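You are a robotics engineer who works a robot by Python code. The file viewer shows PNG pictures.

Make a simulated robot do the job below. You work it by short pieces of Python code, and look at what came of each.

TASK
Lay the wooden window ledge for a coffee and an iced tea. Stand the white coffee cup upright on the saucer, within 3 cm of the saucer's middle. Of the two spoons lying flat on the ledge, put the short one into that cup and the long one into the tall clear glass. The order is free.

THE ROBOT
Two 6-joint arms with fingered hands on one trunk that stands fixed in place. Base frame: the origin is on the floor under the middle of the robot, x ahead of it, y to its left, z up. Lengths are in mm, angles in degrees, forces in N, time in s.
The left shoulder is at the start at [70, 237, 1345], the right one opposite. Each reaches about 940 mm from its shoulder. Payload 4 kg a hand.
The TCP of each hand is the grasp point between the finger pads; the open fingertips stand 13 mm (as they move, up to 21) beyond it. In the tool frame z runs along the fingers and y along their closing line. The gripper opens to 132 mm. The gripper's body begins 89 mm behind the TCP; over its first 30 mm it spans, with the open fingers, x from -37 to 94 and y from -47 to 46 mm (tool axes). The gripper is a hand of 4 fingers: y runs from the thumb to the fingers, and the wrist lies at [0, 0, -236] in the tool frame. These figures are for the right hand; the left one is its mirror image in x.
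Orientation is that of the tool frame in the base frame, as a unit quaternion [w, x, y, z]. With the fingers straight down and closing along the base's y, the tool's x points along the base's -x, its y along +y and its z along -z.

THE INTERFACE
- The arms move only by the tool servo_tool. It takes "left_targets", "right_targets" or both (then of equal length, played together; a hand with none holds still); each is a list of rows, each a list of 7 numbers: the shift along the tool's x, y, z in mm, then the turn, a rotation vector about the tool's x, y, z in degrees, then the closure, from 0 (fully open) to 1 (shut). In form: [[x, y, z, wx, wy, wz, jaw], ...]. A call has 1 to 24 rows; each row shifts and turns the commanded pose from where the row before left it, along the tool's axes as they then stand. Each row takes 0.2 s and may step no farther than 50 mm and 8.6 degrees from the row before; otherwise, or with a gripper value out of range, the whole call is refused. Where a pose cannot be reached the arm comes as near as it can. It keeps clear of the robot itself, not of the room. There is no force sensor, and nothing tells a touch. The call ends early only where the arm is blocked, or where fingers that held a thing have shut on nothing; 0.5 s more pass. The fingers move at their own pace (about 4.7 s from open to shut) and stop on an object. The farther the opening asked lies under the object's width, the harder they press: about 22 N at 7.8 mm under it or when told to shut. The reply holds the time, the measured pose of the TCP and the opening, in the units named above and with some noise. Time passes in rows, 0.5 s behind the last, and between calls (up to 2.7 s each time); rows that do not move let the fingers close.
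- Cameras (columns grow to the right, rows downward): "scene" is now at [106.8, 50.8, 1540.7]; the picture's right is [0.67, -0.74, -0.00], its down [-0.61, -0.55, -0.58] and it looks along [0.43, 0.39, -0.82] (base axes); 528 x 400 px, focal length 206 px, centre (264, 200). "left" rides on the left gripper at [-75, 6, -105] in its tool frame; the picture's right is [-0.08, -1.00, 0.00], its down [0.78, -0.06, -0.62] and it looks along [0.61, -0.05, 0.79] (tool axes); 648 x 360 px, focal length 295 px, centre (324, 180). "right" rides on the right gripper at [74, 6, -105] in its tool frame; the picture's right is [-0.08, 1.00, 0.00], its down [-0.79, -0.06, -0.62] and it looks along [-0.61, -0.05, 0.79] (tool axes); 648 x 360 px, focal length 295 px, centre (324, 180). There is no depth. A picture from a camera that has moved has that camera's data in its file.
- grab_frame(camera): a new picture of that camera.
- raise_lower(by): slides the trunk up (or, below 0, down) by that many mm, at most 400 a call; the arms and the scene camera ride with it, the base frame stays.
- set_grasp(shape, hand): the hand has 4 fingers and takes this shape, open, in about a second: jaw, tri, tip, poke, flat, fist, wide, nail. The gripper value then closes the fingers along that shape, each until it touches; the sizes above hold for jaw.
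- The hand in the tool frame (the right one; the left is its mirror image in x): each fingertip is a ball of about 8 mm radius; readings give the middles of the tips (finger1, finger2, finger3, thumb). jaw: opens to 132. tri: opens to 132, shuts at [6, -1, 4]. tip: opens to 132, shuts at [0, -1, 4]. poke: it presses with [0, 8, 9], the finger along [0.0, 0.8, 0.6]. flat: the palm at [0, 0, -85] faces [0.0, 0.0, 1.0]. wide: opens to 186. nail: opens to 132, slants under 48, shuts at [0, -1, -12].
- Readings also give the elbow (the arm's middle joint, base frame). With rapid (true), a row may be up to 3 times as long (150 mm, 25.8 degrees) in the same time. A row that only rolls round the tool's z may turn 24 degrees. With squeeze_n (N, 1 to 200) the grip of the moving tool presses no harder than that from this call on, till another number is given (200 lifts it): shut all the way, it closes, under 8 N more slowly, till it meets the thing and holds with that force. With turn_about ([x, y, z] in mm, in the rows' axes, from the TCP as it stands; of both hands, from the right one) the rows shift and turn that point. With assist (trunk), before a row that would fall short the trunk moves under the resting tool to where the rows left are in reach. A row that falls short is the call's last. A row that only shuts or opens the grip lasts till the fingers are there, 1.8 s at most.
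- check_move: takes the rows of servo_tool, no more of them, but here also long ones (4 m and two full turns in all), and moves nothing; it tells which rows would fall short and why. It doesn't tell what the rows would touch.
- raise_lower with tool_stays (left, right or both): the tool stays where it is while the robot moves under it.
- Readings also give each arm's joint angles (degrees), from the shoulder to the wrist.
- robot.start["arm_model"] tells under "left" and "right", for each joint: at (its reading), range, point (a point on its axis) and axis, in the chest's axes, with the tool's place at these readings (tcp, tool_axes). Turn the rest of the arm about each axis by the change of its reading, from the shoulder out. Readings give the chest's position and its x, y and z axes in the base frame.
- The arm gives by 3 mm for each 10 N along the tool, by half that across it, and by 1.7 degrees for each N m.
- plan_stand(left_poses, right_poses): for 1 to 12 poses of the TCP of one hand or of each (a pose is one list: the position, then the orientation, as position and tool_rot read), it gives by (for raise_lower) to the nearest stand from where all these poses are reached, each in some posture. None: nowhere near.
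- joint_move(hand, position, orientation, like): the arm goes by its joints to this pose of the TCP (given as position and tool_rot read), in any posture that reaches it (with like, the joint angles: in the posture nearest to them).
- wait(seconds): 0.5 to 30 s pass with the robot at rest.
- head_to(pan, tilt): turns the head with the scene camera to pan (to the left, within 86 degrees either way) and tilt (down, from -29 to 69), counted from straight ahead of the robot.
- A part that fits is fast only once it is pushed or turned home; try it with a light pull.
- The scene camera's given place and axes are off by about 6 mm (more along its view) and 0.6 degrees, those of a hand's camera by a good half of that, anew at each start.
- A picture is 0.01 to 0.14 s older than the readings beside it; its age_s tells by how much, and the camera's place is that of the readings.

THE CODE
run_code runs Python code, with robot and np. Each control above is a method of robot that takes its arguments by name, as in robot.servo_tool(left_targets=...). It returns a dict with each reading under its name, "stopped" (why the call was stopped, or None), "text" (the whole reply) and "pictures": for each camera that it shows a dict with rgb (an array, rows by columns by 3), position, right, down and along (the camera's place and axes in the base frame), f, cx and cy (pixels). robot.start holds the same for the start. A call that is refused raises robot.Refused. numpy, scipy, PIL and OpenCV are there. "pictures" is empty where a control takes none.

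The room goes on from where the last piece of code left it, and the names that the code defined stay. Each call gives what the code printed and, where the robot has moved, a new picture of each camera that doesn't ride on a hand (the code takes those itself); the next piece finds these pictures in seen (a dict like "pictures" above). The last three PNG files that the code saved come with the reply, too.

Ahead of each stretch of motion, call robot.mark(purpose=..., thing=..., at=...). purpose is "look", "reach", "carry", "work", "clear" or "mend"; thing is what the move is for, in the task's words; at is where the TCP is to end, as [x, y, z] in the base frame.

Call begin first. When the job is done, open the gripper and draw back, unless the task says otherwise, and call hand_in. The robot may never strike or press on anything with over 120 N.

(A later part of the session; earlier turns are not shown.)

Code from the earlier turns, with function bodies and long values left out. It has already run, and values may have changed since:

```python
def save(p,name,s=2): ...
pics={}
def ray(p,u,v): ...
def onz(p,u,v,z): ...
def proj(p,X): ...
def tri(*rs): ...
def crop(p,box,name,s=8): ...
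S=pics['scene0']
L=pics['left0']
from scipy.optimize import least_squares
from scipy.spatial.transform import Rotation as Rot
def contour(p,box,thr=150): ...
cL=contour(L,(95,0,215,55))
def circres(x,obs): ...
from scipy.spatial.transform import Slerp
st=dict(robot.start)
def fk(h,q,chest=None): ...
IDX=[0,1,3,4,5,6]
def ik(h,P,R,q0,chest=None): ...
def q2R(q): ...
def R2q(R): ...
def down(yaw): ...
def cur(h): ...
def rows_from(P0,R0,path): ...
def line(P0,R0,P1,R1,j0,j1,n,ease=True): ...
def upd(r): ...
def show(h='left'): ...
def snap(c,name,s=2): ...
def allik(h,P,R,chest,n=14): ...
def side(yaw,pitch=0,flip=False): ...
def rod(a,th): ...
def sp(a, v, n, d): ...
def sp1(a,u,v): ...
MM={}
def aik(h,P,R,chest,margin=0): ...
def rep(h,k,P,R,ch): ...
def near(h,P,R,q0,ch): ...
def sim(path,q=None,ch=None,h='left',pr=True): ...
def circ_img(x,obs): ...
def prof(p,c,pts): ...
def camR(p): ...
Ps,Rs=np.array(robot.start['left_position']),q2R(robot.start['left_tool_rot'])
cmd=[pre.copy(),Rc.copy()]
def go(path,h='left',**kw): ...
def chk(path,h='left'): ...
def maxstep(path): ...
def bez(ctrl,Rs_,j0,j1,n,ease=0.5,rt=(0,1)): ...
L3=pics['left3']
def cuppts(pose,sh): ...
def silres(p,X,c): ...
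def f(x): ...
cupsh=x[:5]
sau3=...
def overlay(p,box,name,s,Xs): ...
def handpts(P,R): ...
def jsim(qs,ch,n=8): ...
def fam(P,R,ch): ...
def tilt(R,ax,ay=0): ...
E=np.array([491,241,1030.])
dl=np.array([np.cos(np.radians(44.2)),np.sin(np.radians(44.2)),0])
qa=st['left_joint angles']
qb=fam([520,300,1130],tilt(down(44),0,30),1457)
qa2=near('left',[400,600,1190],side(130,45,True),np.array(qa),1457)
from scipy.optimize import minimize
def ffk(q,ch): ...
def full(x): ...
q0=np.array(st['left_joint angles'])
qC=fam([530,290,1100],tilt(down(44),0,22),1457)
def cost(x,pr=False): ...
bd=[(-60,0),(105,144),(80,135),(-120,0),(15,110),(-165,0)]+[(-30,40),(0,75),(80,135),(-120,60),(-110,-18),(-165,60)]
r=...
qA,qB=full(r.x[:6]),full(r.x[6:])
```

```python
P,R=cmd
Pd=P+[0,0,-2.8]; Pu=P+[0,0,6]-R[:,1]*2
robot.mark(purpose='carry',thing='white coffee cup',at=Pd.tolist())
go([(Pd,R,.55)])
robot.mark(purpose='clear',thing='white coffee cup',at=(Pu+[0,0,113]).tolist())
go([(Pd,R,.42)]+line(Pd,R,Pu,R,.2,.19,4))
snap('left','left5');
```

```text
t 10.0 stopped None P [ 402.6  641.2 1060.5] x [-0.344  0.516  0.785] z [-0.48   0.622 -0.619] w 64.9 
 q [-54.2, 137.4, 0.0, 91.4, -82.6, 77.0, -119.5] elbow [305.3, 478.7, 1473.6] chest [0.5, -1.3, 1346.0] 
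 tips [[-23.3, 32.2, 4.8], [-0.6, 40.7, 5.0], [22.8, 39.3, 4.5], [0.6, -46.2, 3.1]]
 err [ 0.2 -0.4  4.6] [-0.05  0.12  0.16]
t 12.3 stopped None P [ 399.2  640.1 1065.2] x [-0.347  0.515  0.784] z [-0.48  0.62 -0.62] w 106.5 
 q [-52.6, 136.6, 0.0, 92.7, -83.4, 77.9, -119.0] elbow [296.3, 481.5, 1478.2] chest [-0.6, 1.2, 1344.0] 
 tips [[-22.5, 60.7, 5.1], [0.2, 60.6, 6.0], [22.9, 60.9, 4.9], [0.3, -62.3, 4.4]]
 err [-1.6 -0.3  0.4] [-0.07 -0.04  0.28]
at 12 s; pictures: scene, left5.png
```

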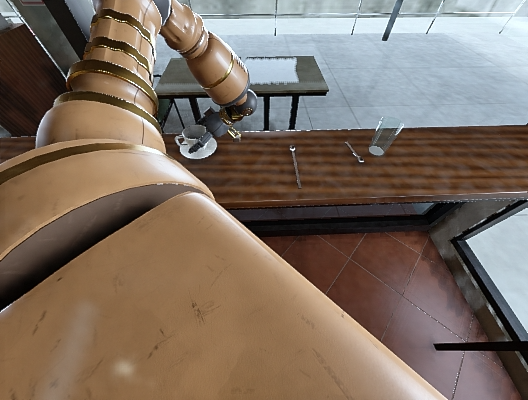

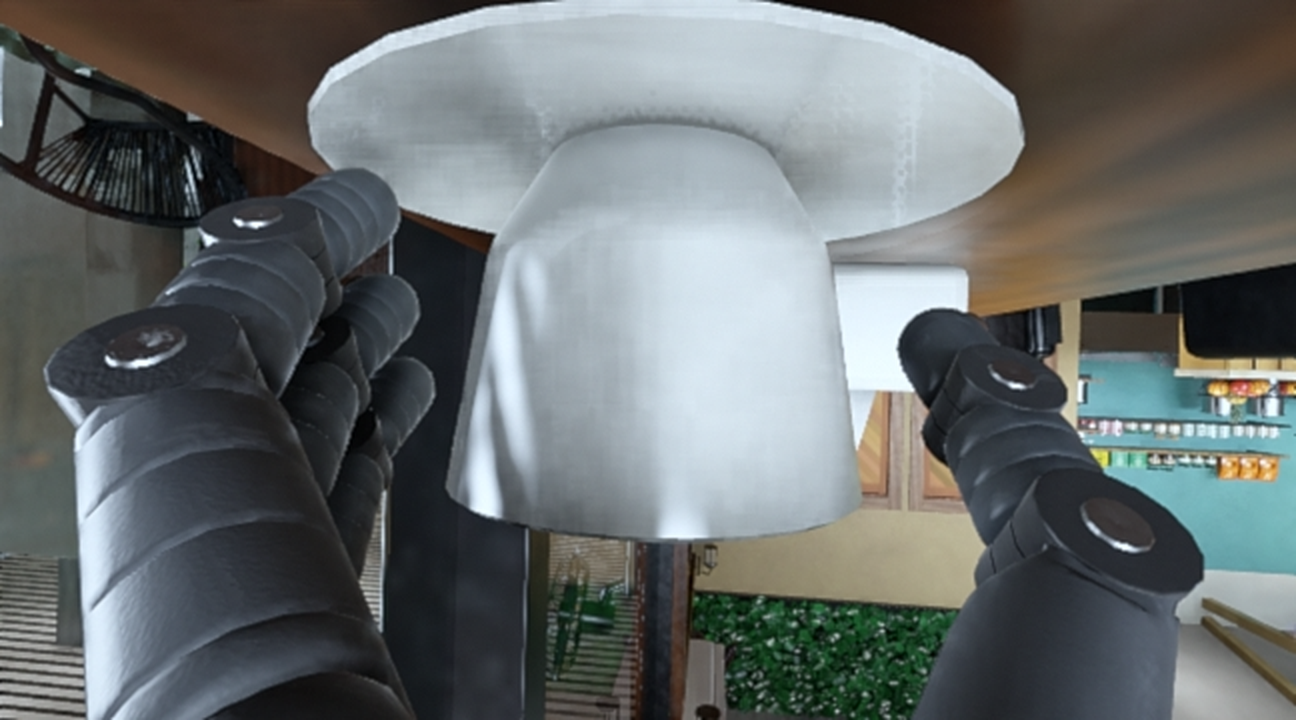

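```python
L5=pics['left5']; P,R=cur('left'); print(R.T@(L5['position']-P))
sil5=np.array([(447,490),(470,510),(520,525),(600,536),(680,540),(760,537),(830,524),(861,503),(852,410),(840,310),(828,243),(800,190),(772,147),(740,130),(680,123),(620,125),(565,143),(530,185),(498,235),(480,300),(463,395)])/2
r=least_squares(lambda x:silres(L5,cuppts(x,cupsh),sil5),[397,643,1095,.1,.1],loss='soft_l1');print('cup',r.x.round(1)); cup5=r.x
sau5=np.array([(308,118),(322,84),(385,47),(470,24),(560,14),(660,12),(780,18),(880,36),(960,66),(1010,102),(1023,140),(1005,176),(950,208),(880,232),(835,241),(480,232),(410,212),(330,165)])/2
r=least_squares(circ_img,[396,647,1033,69],args=([(L,cL[::40]),(L3,sau3),(L5,sau5)],),diff_step=1e-4);print('saucer',r.x.round(1))
r=robot.raise_lower(by=113); upd(r); show()
cmd[0]=cmd[0]+[0,0,113]
print(robot.check_move(left_targets=[[0,0,0,0,0,0,.19]])['text'], cmd[0]+cmd[1]@np.array(st['left_fingertips'][1]))
def jpath(qs,ch,n,j0,j1,ease=.5):
    from math import comb
    qs=np.array(qs,float);k=len(qs)-1;out=[]
    for i in range(1,n+1):
        t=i/n; t=min(1,(1-ease)*t+ease*(3*t*t-2*t**3)); q=sum(comb(k,a)*(1-t)**(k-a)*t**a*qs[a] for a in range(k+1))
        out.append((*ffk(q,ch),j0+(j1-j0)*t))
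    return out
qn=near('left',*cmd,np.array(st['left_joint angles']),1457)
pa=jpath([qn,qA],1457,10,.19,.19); maxstep(pa)
if chk(pa):
    robot.mark(purpose='reach',thing='long spoon',at=[530,279,1032])
    go(pa); snap('left','left6')
```

```text
[ -73.74202069    5.85757209 -103.75925613]
cup [ 3.9560e+02  6.4160e+02  1.0976e+03 -2.0000e-01  1.0000e-01]
saucer [ 396.2  642.3 1033.7   68. ]
t 14.2 stopped None P [ 401.7  639.7 1178.2] x [-0.347  0.517  0.782] z [-0.478  0.62  -0.622] w 106.8 
 q [-52.7, 136.6, 0.0, 92.6, -83.4, 77.9, -119.0] elbow [299.2, 483.5, 1589.6] chest [1.6, -0.8, 1456.3] 
 tips [[-22.8, 62.0, 5.7], [0.2, 60.6, 6.0], [22.9, 60.9, 4.9], [0.3, -62.3, 4.4]]
every row is in reach
left fingertips at the last pose, as now bent (base frame): [[455.0, 669.0, 1154.0], [447.0, 680.0, 1172.0], [440.0, 692.0, 1191.0], [348.0, 606.0, 1177.0]] [ 446.894161    679.88372447 1172.31263626]
n 10 max step 40.3 11.2
every row is in reach
left fingertips at the last pose, as now bent (base frame): [[555.0, 443.0, 1219.0], [532.0, 440.0, 1217.0], [509.0, 437.0, 1215.0], [542.0, 323.0, 1257.0]]
Traceback (most recent call last):
  File "code22", line 21, in <module>
    go(pa); snap('left','left6')
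    ~~^^^^
  File "code13", line 5, in go
    r=robot.servo_tool(**{h+'_targets':rows},**kw); upd(r); cmd[:]=[np.array(path[-1][0],float),path[-1][1]]; show(h)
Refused: row 3 steps farther than a row can; nothing moved
at 14 s; pictures: scene
```

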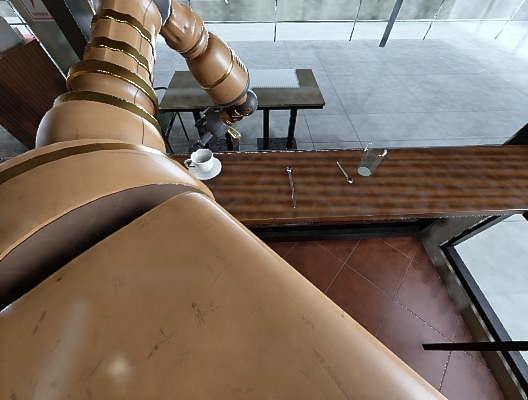

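```python
S6=snap('scene','scene6',0)
pa=jpath([qn,qA],1457,13,.19,.19,ease=.4); maxstep(pa)
robot.mark(purpose='reach',thing='long spoon',at=[530,279,1032])
go(pa); snap('left','left6');
```

```text
n 13 max step 29.8 8.3
t 17.3 stopped None P [ 534.   380.  1240.8] x [-0.987 -0.122 -0.108] z [ 0.14  -0.295 -0.945] w 106.8 
 q [-29.8, 136.2, 0.0, 103.8, -27.8, 41.2, -87.8] elbow [226.8, 482.1, 1668.7] chest [0.2, 0.4, 1457.9] 
 tips [[-22.8, 62.0, 5.7], [0.2, 60.6, 6.0], [22.9, 60.9, 4.9], [0.3, -62.3, 4.4]]
 err [-1.9 -3.4 -0.2] [ 0.03 -0.4   0.26]
at 17 s; pictures: scene, left6.png
```

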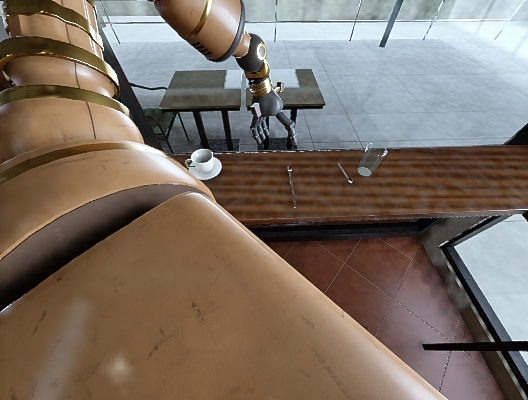

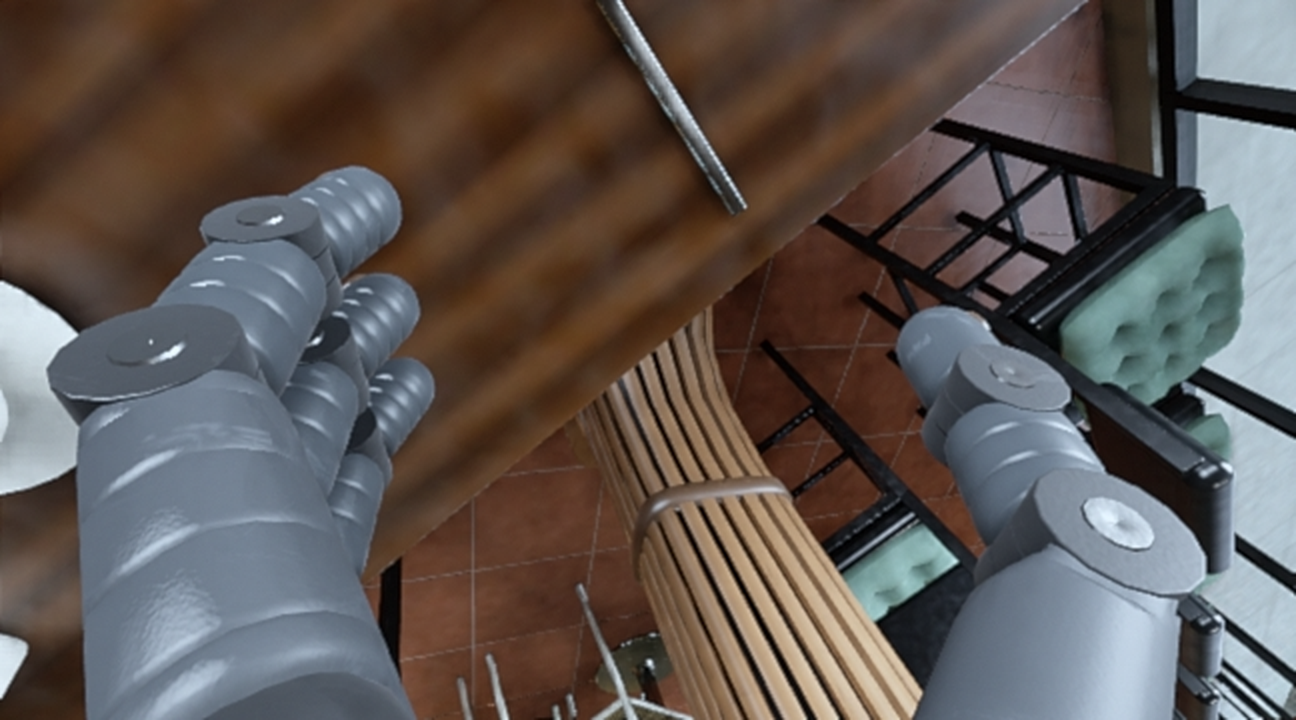

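```python
L6=pics['left6']; P,R=cur('left'); print(R.T@(L6['position']-P))
for uv in [(731,215),(747,207),(598,3),(622,0)]: print(onz(L6,uv[0]/2,uv[1]/2,1023).round(1))
PB,RB=ffk(qB,1457)
robot.mark(purpose='reach',thing='long spoon',at=[530,279,1032])
r=robot.joint_move(hand='left',position=PB.tolist(),orientation=[float(a) for a in R2q(RB)],like=qB.tolist()); upd(r); show(); print(r['text'][:300])
cmd[:]=[PB,RB]
print(robot.check_move(left_targets=[[0,0,0,0,0,0,.19]])['text'], [(cmd[0]+cmd[1]@np.array(t)).round(1) for t in st['left_fingertips']])
snap('left','left7');
```

```text
[ -74.24703296    6.39118501 -105.19501343]
[ 496.1  245.7 1023. ]
[ 501.8  235.9 1023. ]
[ 595.   343.5 1023. ]
[ 598.2  331.8 1023. ]
Traceback (most recent call last):
  File "code24", line 6, in <module>
    r=robot.joint_move(hand='left',position=PB.tolist(),orientation=[float(a) for a in R2q(RB)],like=qB.tolist()); upd(r); show(); print(r['text'][:300])
Refused: it found no way there; nothing moved
at 17 s; pictures: scene
```

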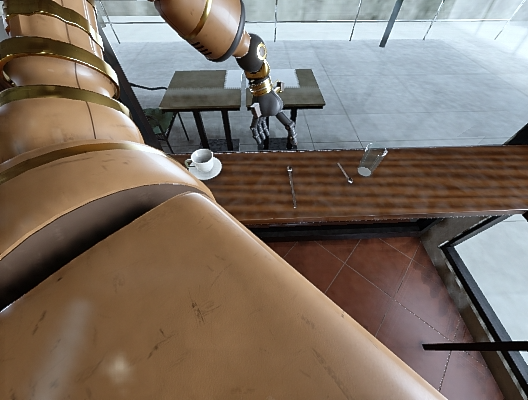

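```python
def ps(P,R): return robot.plan_stand(left_poses=[[*map(float,P),*map(float,R2q(R))]])['text']
print('B',ps(PB,RB),[q.round() for q in aik('left',PB,RB,1457)])
for t in [.3,.6,.9]:
    q=qB+(qC-qB)*t; print(t,q.round(),ps(*ffk(q,1457)))
for s,ty in [(50,15),(70,12),(50,20)]:
    P=np.array([499,241,1033])+dl*s;R=tilt(down(44.8),0,ty); print(s,ty,fam(P,R,1457).round(),ps(P,R))
for q in [[-10,25,0,125,-21,-37,-88],[-5,20,0,120,-21,-45,-80],[0,15,0,120,-21,-60,-80],[-12,20,0,135,-20,-53,-88]]:
    print(q,ps(*ffk(q,1457)),[q.round() for q in aik('left',*ffk(q,1457),1457)])
```

```text
B by: 0.0 [array([-12.,   6.,   0., 135., 160.,  53.,  92.]), array([-12.,   6.,   0., 135., -20., -53., -88.])]
0.3 [ -4.   4.   0. 130. -19. -71. -78.] by: 0.0
0.6 [  4.   1.   0. 124. -19. -89. -69.] by: 0.0
0.9 [  12.   -1.    0.  119.  -19. -108.  -59.] by: 0.0
50 15 [  13.   -1.    0.  108.  -12. -109.  -50.] by: 0.0
70 12 [  16.    3.    0.  103.   -5. -111.  -48.] by: 0.0
50 20 [  10.   -4.    0.  110.  -18. -105.  -52.] by: 0.0
[-10, 25, 0, 125, -21, -37, -88] by: 0.0 [array([-10.,  25.,   0., 125., 159.,  37.,  92.]), array([-10.,  25.,   0., 125., -21., -37., -88.])]
[-5, 20, 0, 120, -21, -45, -80] by: 0.0 [array([ -5.,  20.,   0., 120., 159.,  45., 100.]), array([ -5.,  20.,   0., 120., -21., -45., -80.])]
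[0, 15, 0, 120, -21, -60, -80] by: 0.0 [array([ -0.,  15.,   0., 120., 159.,  60., 100.]), array([ -0.,  15.,   0., 120., -21., -60., -80.])]
[-12, 20, 0, 135, -20, -53, -88] by: 0.0 [array([-12.,  20.,   0., 135., 160.,  53.,  92.]), array([-12.,  20.,   0., 135., -20., -53., -88.])]
at 17 s; pictures: scene
```

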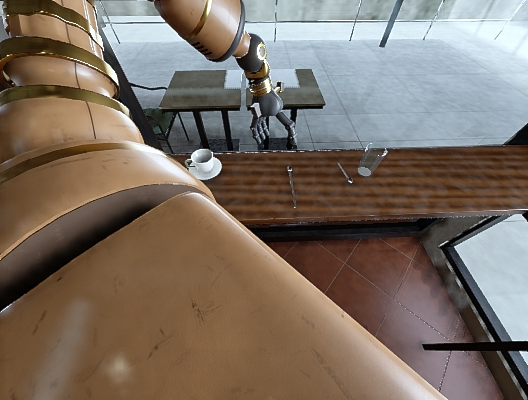

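```python
qn=np.array(st['left_joint angles'])
cands=[[-4,8,0,126,-20,-55,-85],[-3,18,0,122,-18,-42,-88],[-10,25,0,125,-21,-37,-88],[-15,45,0,122,-22,-22,-88]]
def clr(a,b,ch=1457):
    a=np.array(a,float);b=np.array(b,float); H=np.concatenate([handpts(*ffk(a+(b-a)*t,ch)) for t in np.linspace(0,1,21)])
    return ((1170-H[:,:2].sum(1).max())/1.414).round(),H[:,2].min().round()
for q in cands: print(q,ffk(q,1457)[0].round(),clr(qn,q))
for t in np.linspace(0.1,.9,9):
    q=qn+(qB-qn)*t; print(q.round(),ps(*ffk(q,1457)))
pa=jpath([qA,cands[0]],1457,20,.19,.19,ease=0); maxstep(pa); chk(pa)
```

```text
[-4, 8, 0, 126, -20, -55, -85] [ 596.  337. 1182.] (np.float64(44.0), np.float64(1101.0))
[-3, 18, 0, 122, -18, -42, -88] [ 625.  357. 1217.] (np.float64(39.0), np.float64(1122.0))
[-10, 25, 0, 125, -21, -37, -88] [ 596.  363. 1213.] (np.float64(58.0), np.float64(1109.0))
[-15, 45, 0, 122, -22, -22, -88] [ 596.  372. 1226.] (np.float64(61.0), np.float64(1109.0))
[-28. 123.   0. 107. -27.  32. -88.] by: 0.0
[-26. 110.   0. 110. -26.  22. -88.] by: 0.0
[-24.  97.   0. 113. -25.  13. -88.] by: 0.0
[-23.  84.   0. 116. -25.   4. -88.] by: 0.0
[-21.  71.   0. 119. -24.  -6. -88.] by: 0.0
[-19.  58.   0. 123. -23. -15. -88.] by: 0.0
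[-17.  45.   0. 126. -22. -25. -88.] by: 0.0
[-15.  32.   0. 129. -21. -34. -88.] by: 0.0
[-14.  19.   0. 132. -20. -43. -88.] by: 0.0
n 20 max step 22.5 8.9
every row is in reach
left fingertips at the last pose, as now bent (base frame): [[605.0, 290.0, 1139.0], [614.0, 284.0, 1159.0], [622.0, 278.0, 1180.0], [587.0, 397.0, 1202.0]]
at 17 s; pictures: scene
```

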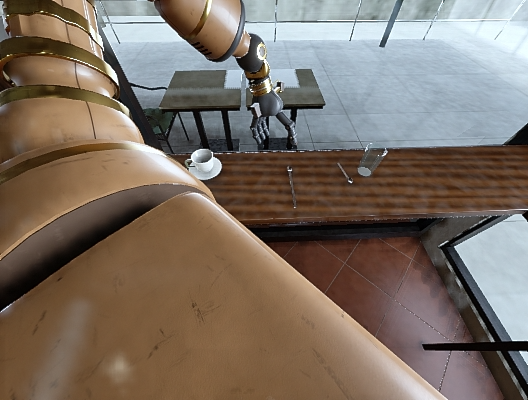

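```python
E=np.array([499,240.8,1033.]); dl=np.array([np.cos(np.radians(44.8)),np.sin(np.radians(44.8)),0])
Rg=tilt(down(44.8),0,14); Pg=E+dl*60
Rp=tilt(down(44.8),0,20); Pp=Pg+[0,0,45]-dl*4
qP=fam(Pp,Rp,1457); print(qP,fam(Pg,Rg,1457))
def corner(a,b,c,f=.25):
    a,b,c=map(np.array,(a,b,c)); p=b+(a-b)*f; r=b+(c-b)*f*2
    T=np.linspace(0,1,120)[:,None]
    return np.r_[a+(p-a)*T,(1-T)**2*p+2*T*(1-T)*b+T*T*r,r+(c-r)*T]
def resample(poses,step=45,rot=8.0,ramp=2):
    d=[0]+[max(np.linalg.norm(b[0]-a[0])/step,np.degrees(Rot.from_matrix(a[1].T@b[1]).magnitude())/rot)+1e-9 for a,b in zip(poses[:-1],poses[1:])]
    s=np.cumsum(d); n=2
    while True:
        w=np.minimum(1,np.minimum(np.arange(1,n+1),np.arange(n,0,-1))/ramp)
        if w.sum()>=s[-1]: break
        n+=1
    T=np.minimum(np.cumsum(w)/w.sum()*s[-1],s[-1]); sl=Slerp(s,Rot.from_matrix([p[1] for p in poses])); PP=np.array([p[0] for p in poses])
    return [(np.array([np.interp(t,s,PP[:,a]) for a in range(3)]),sl(t).as_matrix()) for t in T]
Q=corner(qA,[-10,3,0,133,-20,-53,-88],qP)
ps_=resample([ffk(q,1457) for q in Q],rot=8.3); pa=[(P,R,.8) for P,R in ps_]; maxstep(pa)
H=np.concatenate([handpts(P,R) for P,R,j in pa]); print((1170-H[:,:2].sum(1).max())/1.414,H[:,2].min())
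chk(pa[:24]); chk(pa[:19]+pa[21::4]+[(Pg,Rg,.8)]);
sim(pa);
```

```text
[  14.41641823   -3.09606807    0.          112.78533952  -18.3889046
 -111.69345588  -53.99166323] [  14.31177263    1.10997046    0.          105.81221076   -9.26791821
 -109.86027533  -49.32512905]
n 30 max step 17.6 8.2
60.0091059343006 1049.1271001542466
every row is in reach
left fingertips at the last pose, as now bent (base frame): [[582.0, 266.0, 1102.0], [595.0, 268.0, 1121.0], [607.0, 270.0, 1140.0], [552.0, 384.0, 1136.0]]
every row is in reach
left fingertips at the last pose, as now bent (base frame): [[570.0, 226.0, 1022.0], [586.0, 241.0, 1028.0], [601.0, 257.0, 1034.0], [498.0, 329.0, 1030.0]]
0 [ 538.  382. 1237.] [-30 133   0 104 -27  40 -89] dq 3 elb [ 220.  499. 1654.] wr [ 497.  462. 1455.]
1 [ 544.  379. 1230.] [-29 127   0 105 -27  35 -89] dq 6 elb [ 202.  524. 1630.] wr [ 481.  477. 1436.]
2 [ 550.  376. 1226.] [-28 120   0 107 -26  31 -89] dq 6 elb [ 184.  546. 1604.] wr [ 465.  488. 1416.]
3 [ 556.  373. 1223.] [-27 114   0 108 -26  26 -89] dq 6 elb [ 166.  564. 1575.] wr [ 449.  495. 1395.]
4 [ 562.  370. 1221.] [-26 108   0 109 -25  22 -89] dq 6 elb [ 148.  578. 1544.] wr [ 435.  498. 1374.]
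5 [ 568.  367. 1221.] [-25 102   0 111 -24  17 -90] dq 6 elb [ 131.  588. 1512.] wr [ 421.  498. 1353.]
6 [ 573.  366. 1222.] [-25  96   0 112 -21  13 -92] dq 6 elb [ 115.  593. 1479.] wr [ 409.  494. 1333.]
7 [ 578.  365. 1223.] [-22  87   0 114 -38  10 -77] dq 17 elb [  93.  595. 1428.] wr [ 397.  487. 1314.]
8 [ 582.  364. 1225.] [-22  82   0 115 -32   4 -81] dq 6 elb [  82.  592. 1401.] wr [ 387.  477. 1296.]
9 [ 586.  365. 1226.] [ -21   76    0  116   10   -1 -123] dq 42 elb [  69.  585. 1366.] wr [ 378.  465. 1279.]
10 [ 588.  365. 1227.] [-20  70   0 118 -22  -5 -90] dq 32 elb [  58.  573. 1331.] wr [ 371.  450. 1265.]
11 [ 590.  366. 1228.] [-19  63   0 119 -23 -10 -89] dq 6 elb [  48.  558. 1297.] wr [ 364.  433. 1253.]
12 [ 590.  367. 1227.] [-18  57   0 121 -23 -14 -89] dq 6 elb [  40.  538. 1264.] wr [ 359.  414. 1243.]
13 [ 589.  367. 1225.] [-17  51   0 122 -23 -19 -88] dq 6 elb [  33.  515. 1233.] wr [ 355.  395. 1235.]
14 [ 588.  366. 1223.] [-16  44   0 124 -22 -23 -88] dq 6 elb [  29.  488. 1204.] wr [ 351.  374. 1230.]
15 [ 585.  363. 1219.] [-15  38   0 125 -22 -28 -88] dq 6 elb [  26.  457. 1177.] wr [ 349.  353. 1228.]
16 [ 582.  360. 1214.] [-14  32   0 126 -22 -32 -88] dq 6 elb [  26.  425. 1155.] wr [ 347.  332. 1228.]
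17 [ 579.  357. 1208.] [-13  26   0 127 -21 -37 -88] dq 6 elb [  28.  392. 1137.] wr [ 348.  313. 1231.]
18 [ 577.  353. 1199.] [-12  20   0 128 -21 -42 -87] dq 5 elb [  33.  361. 1123.] wr [ 350.  297. 1235.]
19 [ 575.  350. 1188.] [-10  15   0 129 -21 -48 -86] dq 5 elb [  40.  332. 1113.] wr [ 355.  282. 1240.]
20 [ 574.  344. 1176.] [ -9  11   0 129 -20 -54 -84] dq 6 elb [  50.  306. 1106.] wr [ 361.  270. 1246.]
21 [ 572.  338. 1162.] [ -7   7   0 128 -20 -59 -82] dq 6 elb [  62.  283. 1102.] wr [ 369.  259. 1252.]
22 [ 571.  330. 1146.] [ -4   4   0 127 -20 -66 -79] dq 6 elb [  75.  264. 1099.] wr [ 379.  250. 1258.]
23 [ 570.  323. 1131.] [ -2   2   0 126 -20 -72 -76] dq 7 elb [  91.  249. 1099.] wr [ 391.  243. 1264.]
24 [ 568.  316. 1115.] [  1   0   0 124 -19 -79 -73] dq 7 elb [ 108.  239. 1100.] wr [ 406.  238. 1269.]
25 [ 565.  311. 1101.] [  4   0   0 121 -19 -86 -69] dq 7 elb [ 126.  234. 1103.] wr [ 423.  235. 1274.]
26 [ 559.  305. 1090.] [  7  -1   0 119 -19 -93 -65] dq 7 elb [ 144.  230. 1106.] wr [ 440.  232. 1280.]
27 [ 552.  296. 1082.] [  10   -2    0  117  -19 -100  -60] dq 7 elb [ 162.  225. 1111.] wr [ 456.  229. 1287.]
28 [ 544.  286. 1078.] [  13   -3    0  114  -18 -108  -56] dq 7 elb [ 181.  220. 1116.] wr [ 473.  225. 1296.]
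29 [ 539.  280. 1078.] [  14   -3    0  113  -18 -112  -54] dq 4 elb [ 190.  218. 1119.] wr [ 481.  223. 1300.]
at 17 s; pictures: scene
```

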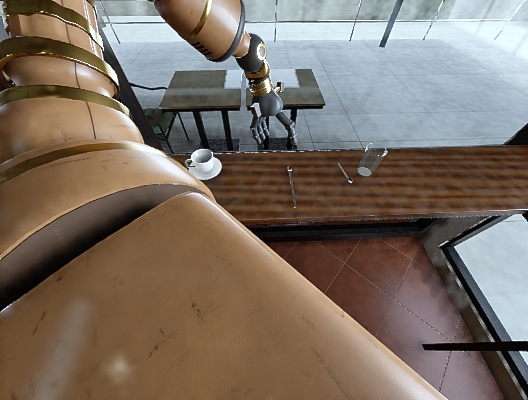

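```python
robot.mark(purpose='reach',thing='long spoon',at=Pg.tolist())
r=robot.set_grasp(shape='nail',hand='left'); upd(r); show()
print(robot.check_move(left_targets=[[0,0,0,0,0,0,0]])['text'], [(cmd[0]+cmd[1]@np.array(t)).round(1) for t in st['left_fingertips']])
rest=pa[24:]
go(pa[:24]); snap('left','left7');
```

```text
t 18.2 stopped None P [ 535.5  379.9 1241. ] x [-0.987 -0.12  -0.108] z [ 0.14  -0.295 -0.945] w 131.7 
 q [-29.9, 136.2, 0.0, 103.7, -27.7, 41.4, -88.0] elbow [226.8, 482.1, 1668.7] chest [0.4, 0.1, 1457.9] 
 tips [[-23.1, 99.8, -10.0], [-0.5, 74.0, 4.7], [22.8, 99.5, -9.4], [0.1, -74.9, 3.4]]
every row is in reach
left fingertips at the last pose, as now bent (base frame): [[549.0, 484.0, 1223.0], [531.0, 452.0, 1214.0], [504.0, 478.0, 1218.0], [542.0, 311.0, 1261.0]] [array([ 549.3,  483.7, 1222. ]), array([ 531. ,  452.2, 1213.8]), array([ 504. ,  477.8, 1216.9]), array([ 542.3,  311.4, 1260.8])]
t 23.7 stopped None P [ 569.6  320.9 1129.7] x [0.567 0.099 0.817] z [ 0.752  0.342 -0.563] w 26.5 
 q [-2.1, 1.3, 0.0, 125.9, -20.1, -71.9, -76.3] elbow [87.8, 242.5, 1096.5] chest [0.6, -0.7, 1458.2] 
 tips [[-23.1, 99.8, -10.0], [0.5, 21.2, -10.7], [23.0, 98.5, -8.6], [0.7, -23.1, -13.2]]
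 err [-0.3 -1.7 -0.9] [0.08 0.04 0.4 ]
at 24 s; pictures: scene, left7.png
```

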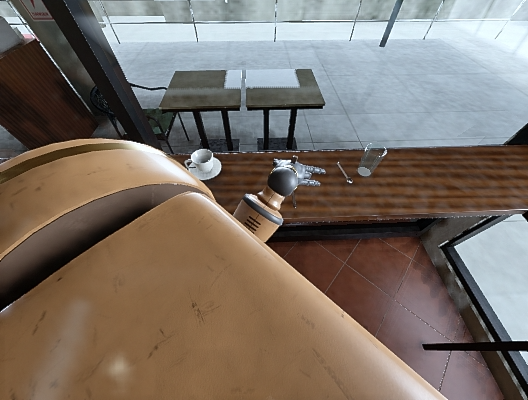

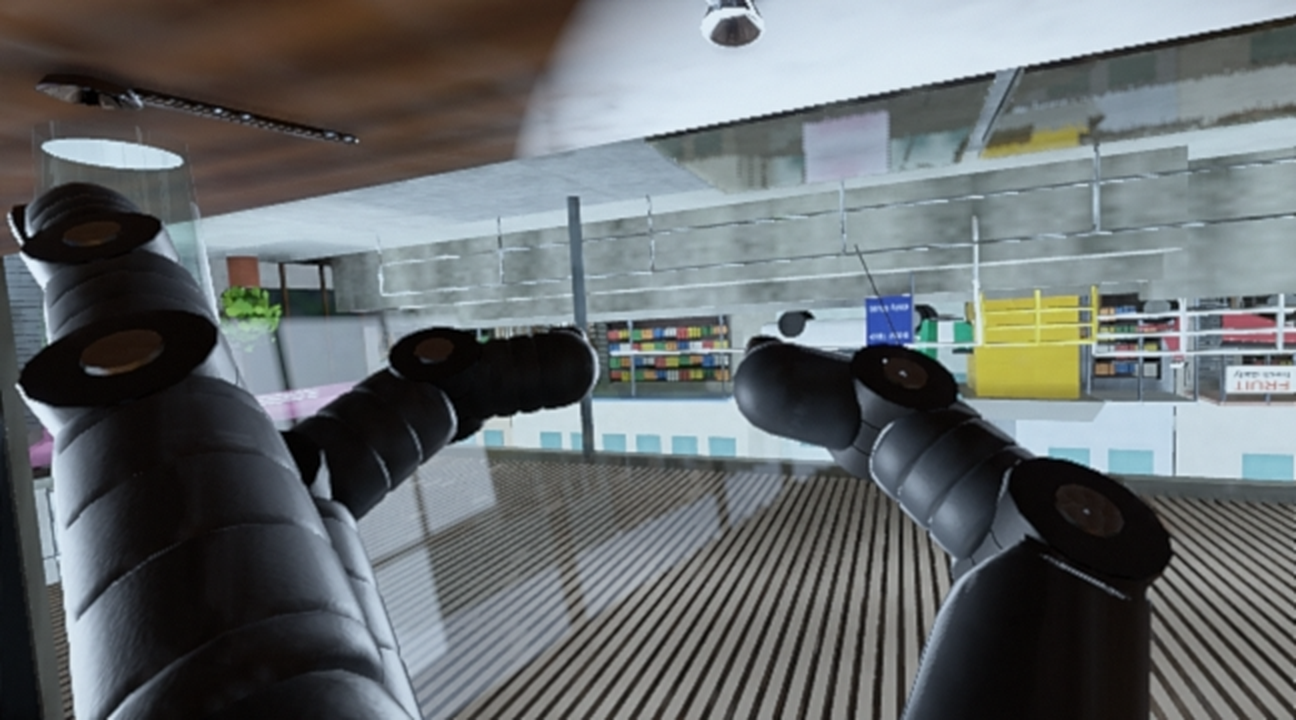

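```python
L7=pics['left7']; P7,R7=cur('left'); print(R7.T@(L7['position']-P7))
E=np.array([499,240.8,1018.])
Rg=tilt(down(44.8),-2,4); Pg=E+dl*70
Rp=tilt(down(44.8),-3,10); Pp=Pg+[0,0,30]
print(fam(Pg,Rg,1457).round(1),fam(Pp,Rp,1457).round(1))
qn=near('left',*cmd,np.array(st['left_joint angles']),1457); qP=fam(Pp,Rp,1457)
pa=[(P,R,.84) for P,R in resample([(P,R) for P,R,j in [(*cmd,0)]+bez([cmd[0],Pp+[8,10,30],Pp],[cmd[1],Rp],0,0,60,ease=0)],rot=8.3)]
maxstep(pa); sim(pa)
if chk(pa+[(Pg,Rg,.84)]):
    robot.mark(purpose='reach',thing='long spoon',at=Pg.tolist())
    go(pa); snap('left','left8')
```

```text
[ -74.59277611    4.05144121 -106.43549021]
[  18.2    8.     0.    98.3    6.9 -112.1  -44.6] [  17.     6.3    0.   105.1    1.5 -112.8  -45.9]
n 8 max step 13.0 7.6
0 [ 568.  320. 1125.] [  0   1   0 125 -20 -76 -75] dq 4 elb [ 100.  244. 1100.] wr [ 398.  241. 1268.]
1 [ 565.  315. 1113.] [  3   0   0 123 -19 -83 -72] dq 7 elb [ 118.  239. 1102.] wr [ 413.  238. 1277.]
2 [ 562.  310. 1101.] [  6   0   0 121 -18 -90 -69] dq 7 elb [ 137.  239. 1105.] wr [ 430.  238. 1283.]
3 [ 559.  306. 1090.] [  8   1   0 118 -15 -97 -65] dq 6 elb [ 154.  243. 1109.] wr [ 447.  241. 1287.]
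4 [ 556.  301. 1078.] [  11    2    0  115  -12 -103  -60] dq 6 elb [ 171.  250. 1113.] wr [ 465.  246. 1289.]
5 [ 553.  296. 1066.] [  14    4    0  111   -7 -107  -54] dq 5 elb [ 185.  260. 1118.] wr [ 484.  254. 1288.]
6 [ 550.  292. 1054.] [  16    5    0  107   -2 -111  -49] dq 6 elb [ 198.  271. 1124.] wr [ 502.  264. 1284.]
7 [ 549.  290. 1048.] [  17    6    0  105    1 -113  -46] dq 3 elb [ 204.  276. 1127.] wr [ 511.  270. 1280.]
every row is in reach
left fingertips at the last pose, as now bent (base frame): [[602.0, 203.0, 1030.0], [563.0, 275.0, 1030.0], [634.0, 236.0, 1033.0], [532.0, 307.0, 1031.0]]
t 25.8 stopped None P [ 548.   290.3 1050.1] x [0.696 0.696 0.177] z [ 0.165  0.085 -0.983] w 20.7 
 q [16.9, 6.6, 0.0, 105.5, 1.8, -112.9, -45.8] elbow [202.6, 276.3, 1129.2] chest [0.0, 0.3, 1457.3] 
 tips [[-23.0, 101.8, -11.9], [0.5, 17.6, -10.6], [23.5, 100.0, -10.3], [-0.4, -20.1, -13.3]]
 err [-0.7  0.2  2.1] [ 0.   -0.3  -0.08]
at 26 s; pictures: scene, left8.png
```

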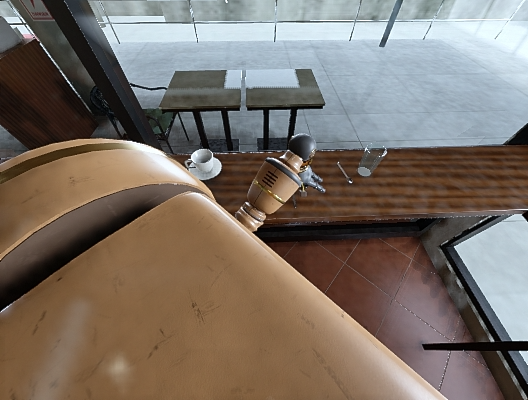

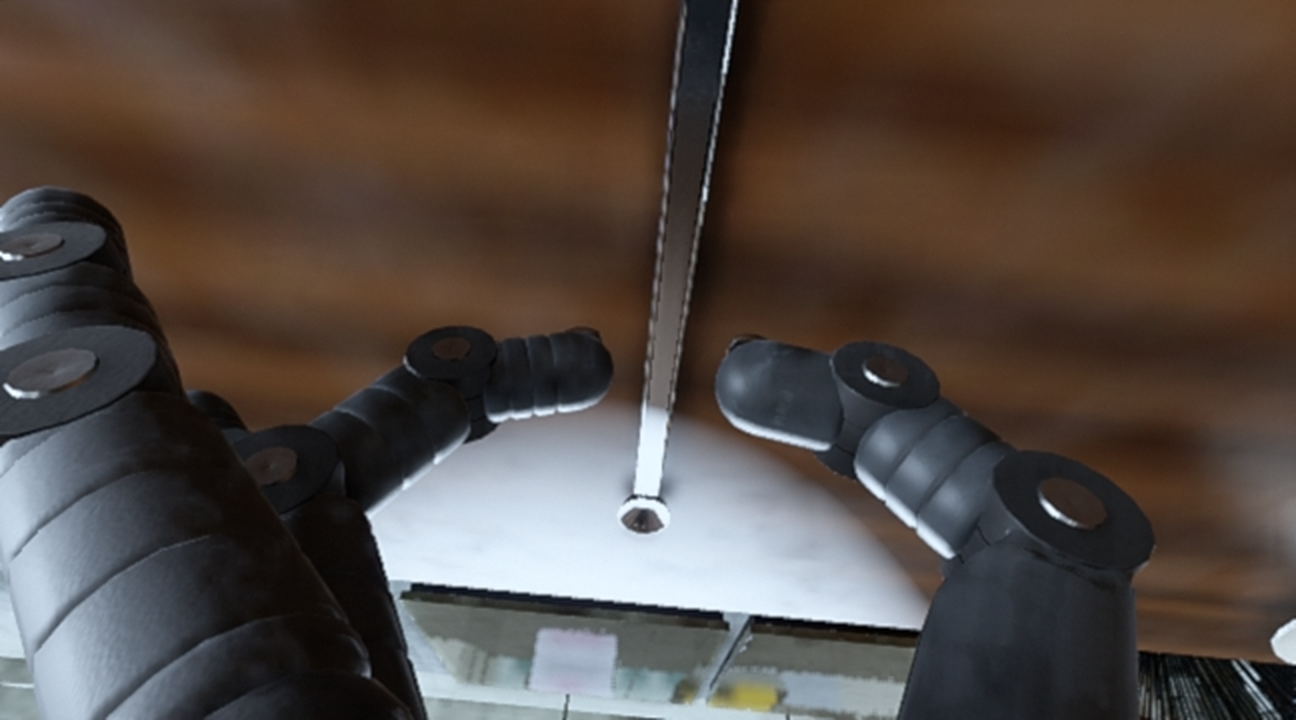

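```python
L8=pics['left8']; P8,R8=cur('left'); print(R8.T@(L8['position']-P8))
CT=np.array([-73.9,6.1,-104.8]); CR=Rot.from_matrix([Rs.T@camR(L),R7.T@camR(L7),R8.T@camR(L8)]).mean().as_matrix()
TC=dict(position=CT,right=CR[:,0],down=CR[:,1],along=CR[:,2],f=295.4,cx=324.,cy=180.)
print(proj(TC,np.array(st['left_fingertips']))*2)
print(proj(TC,np.array(robot.start['left_fingertips']))*2)
for z in [1018,1023,1028]:
    print(z)
    for a,b in [((682,2),(738,2)),((662,200),(710,200)),((645,370),(679,370)),((634,490),(660,490)),((617,515),(670,515)),((642,534),(644,534))]:
        A=onz(L8,a[0]/2,a[1]/2,z);B=onz(L8,b[0]/2,b[1]/2,z); M=(A+B)/2; print('  ',M.round(1),'w',np.linalg.norm(A-B).round(1),'s',((M-E)@dl).round(1),'lat',((M-E)@down(44.8)[:,1]).round(1))
print('bowl tip',tri(ray(L8,643/2,534/2),ray(L7,733/2,48/2)),'bowl mid',tri(ray(L8,643.5/2,515/2),ray(L7,732/2,27/2)))
crop(L8,(250,130,420,280),'a.png',8); crop(L7,(0,20,200,130),'b.png',7)
```

```text
[ -74.23469636    3.07073012 -104.81345559]
[[ 61.10729656 222.1095082 ]
 [563.14348098 357.74977973]
 [188.12990654 415.89769431]
 [750.28302257 374.19819263]]
[[280.45203895 196.33904571]
 [313.4208631  294.55905711]
 [338.26079078 378.07667964]
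 [986.76298206 344.24826935]]
1018
   [ 503.1  257.1 1018. ] w 10.3 s 14.4 lat -8.7
   [ 532.5  287.2 1018. ] w 11.3 s 56.4 lat -9.3
   [ 576.5  330.6 1018. ] w 10.7 s 118.3 lat -9.2
   [ 629.6  384.3 1018. ] w 10.8 s 193.8 lat -9.8
   [ 645.2  399.6 1018. ] w 23.5 s 215.7 lat -9.7
   [ 657.5  413.4 1018. ] w 0.9 s 234.1 lat -10.8
1023
   [ 502.2  255.9 1023. ] w 9.8 s 12.9 lat -8.5
   [ 530.4  284.7 1023. ] w 10.9 s 53.2 lat -9.1
   [ 572.6  326.4 1023. ] w 10.3 s 112.5 lat -8.9
   [ 623.5  377.8 1023. ] w 10.3 s 184.9 lat -9.5
   [ 638.5  392.6 1023. ] w 22.5 s 205.9 lat -9.4
   [ 650.3  405.8 1023. ] w 0.9 s 223.6 lat -10.5
1028
   [ 501.3  254.7 1028. ] w 9.4 s 11.4 lat -8.2
   [ 528.3  282.3 1028. ] w 10.4 s 50.0 lat -8.8
   [ 568.7  322.2 1028. ] w 9.9 s 106.8 lat -8.7
   [ 617.4  371.4 1028. ] w 9.9 s 176.1 lat -9.2
   [ 631.7  385.6 1028. ] w 21.6 s 196.2 lat -9.2
   [ 643.1  398.2 1028. ] w 0.9 s 213.2 lat -10.2
bowl tip (array([ 628.67103555,  382.95548833, 1037.64353666]), [np.float64(0.32148051771626457), np.float64(0.32148051771639713)]) bowl mid (array([ 629.44663707,  383.26311777, 1029.8283811 ]), [np.float64(0.15254967537768557), np.float64(0.1525496753778403)])
at 26 s; pictures: a.png, b.png
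```

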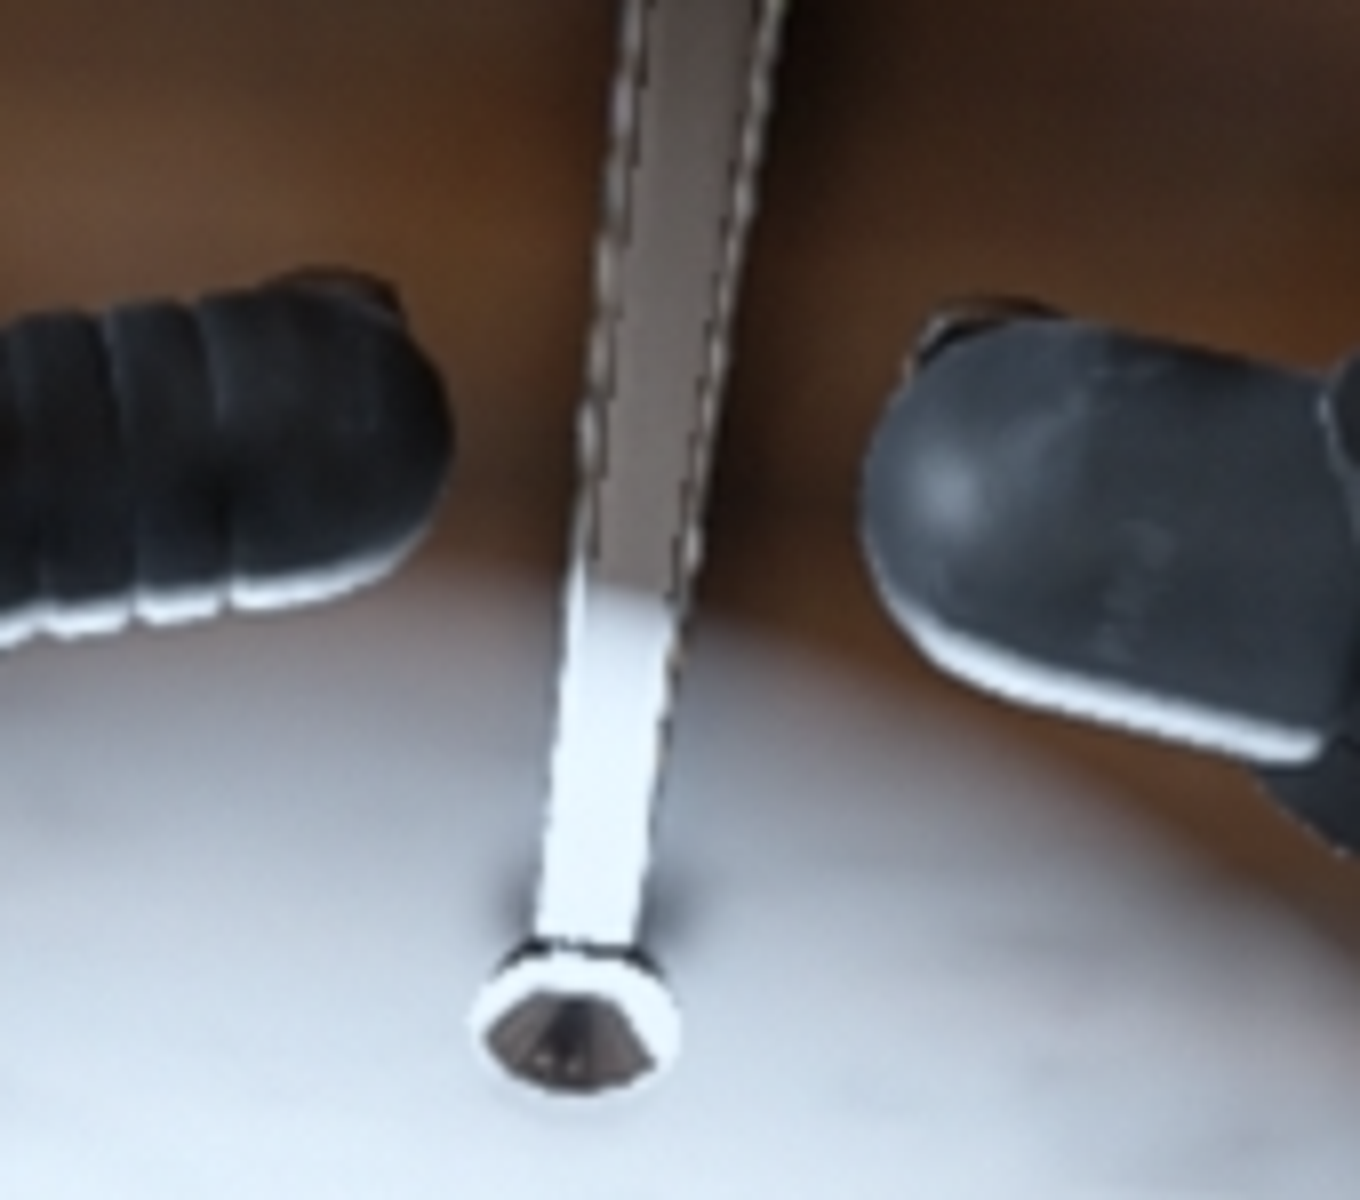

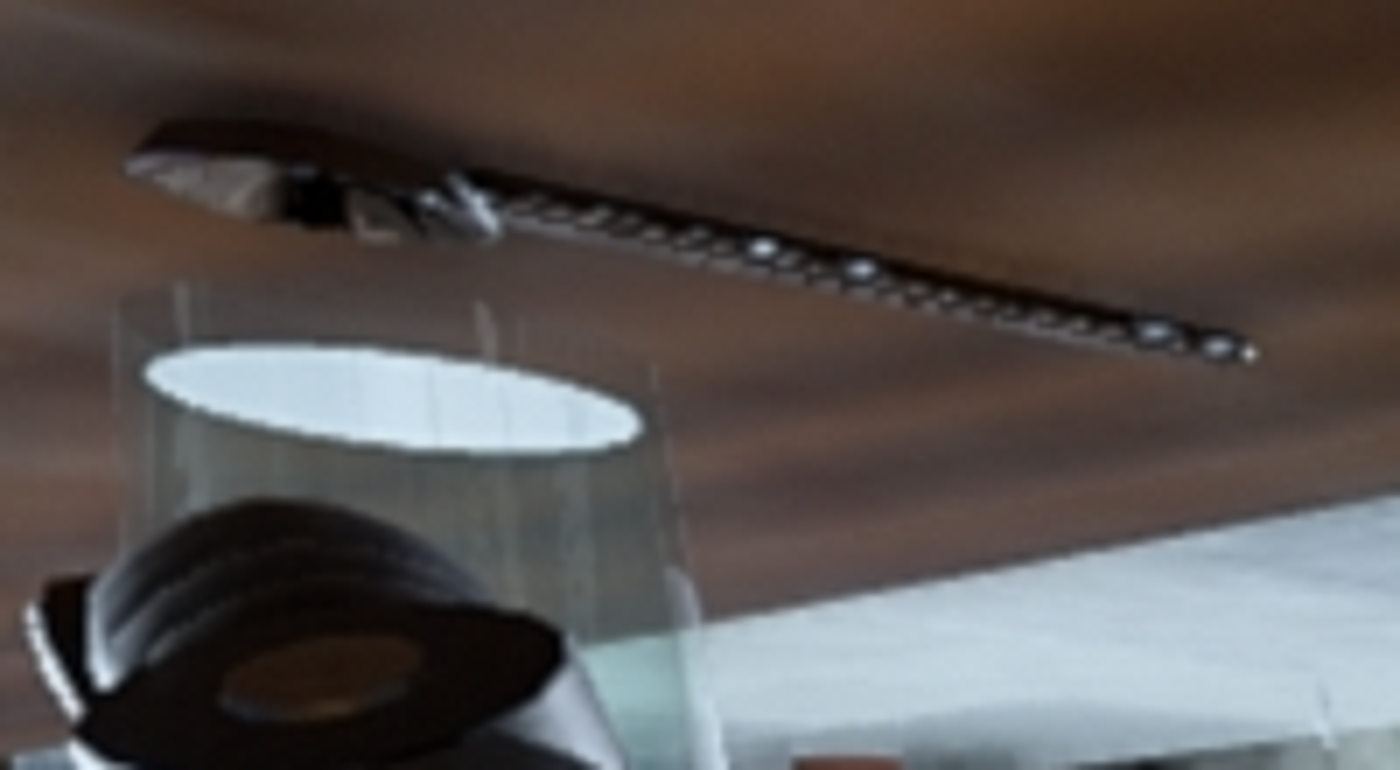

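```python
CT2=CT-2.1*CR[:,0]-1.9*CR[:,1]
def cal(p,P,R):
    c=R@CR; return dict(p,position=P+R@CT2,right=c[:,0],down=c[:,1],along=c[:,2])
def curfk():
    P,R=cur('left'); return P,R
C8=cal(L8,P8,R8)
def spoonline(C,pairs,z,E,yaw):
    D=down(yaw)
    for a,b in pairs:
        A=onz(C,a[0]/2,a[1]/2,z);B=onz(C,b[0]/2,b[1]/2,z); M=(A+B)/2; print('  ',M.round(1),'w',np.linalg.norm(A-B).round(1),'s',((M-E)@D[:,0]).round(1),'lat',((M-E)@D[:,1]).round(1))
pr8=[((682,2),(738,2)),((662,200),(710,200)),((645,370),(679,370)),((634,490),(660,490))]
spoonline(C8,pr8,1022,E,44.8)
Rg=tilt(down(45),-1.5,3.5)
Pg=E+dl*70+down(44.8)[:,1]*(-2.4); Pg[2]=1015
print(fam(Pg,Rg,1457))
pa=line(*cmd,Pg+[0,0,5],Rg,.84,.84,3)+[(Pg,Rg,.84)]
if chk(pa):
    robot.mark(purpose='reach',thing='long spoon',at=Pg.tolist())
    go(pa); snap('left','left9')
```

```text
[ 505.6  251.5 1022. ] w 9.8 s 12.2 lat -2.9
   [ 533.8  280.2 1022. ] w 10.9 s 52.5 lat -3.5
   [ 576.1  321.9 1022. ] w 10.3 s 111.9 lat -3.3
   [ 627.2  373.4 1022. ] w 10.3 s 184.4 lat -3.7
[  18.17521885    8.18597412    0.           97.6809403     7.02717881
 -112.28502775  -44.45134298]
every row is in reach
left fingertips at the last pose, as now bent (base frame): [[602.0, 204.0, 1029.0], [559.0, 279.0, 1027.0], [633.0, 238.0, 1030.0], [532.0, 306.0, 1028.0]]
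t 27.2 stopped None P [ 547.2  293.7 1018. ] x [0.707 0.704 0.064] z [ 0.065  0.025 -0.998] w 20.6 
 q [18.3, 8.4, 0.0, 97.7, 7.3, -112.3, -44.5] elbow [210.6, 288.4, 1130.8] chest [-0.1, 0.1, 1457.3] 
 tips [[-23.0, 101.8, -11.9], [0.5, 17.6, -10.6], [23.5, 100.0, -10.3], [-0.4, -20.1, -13.3]]
 err [0.2 1.9 3. ] [ 0.02 -0.21 -0.19]
at 27 s; pictures: scene, left9.png
```

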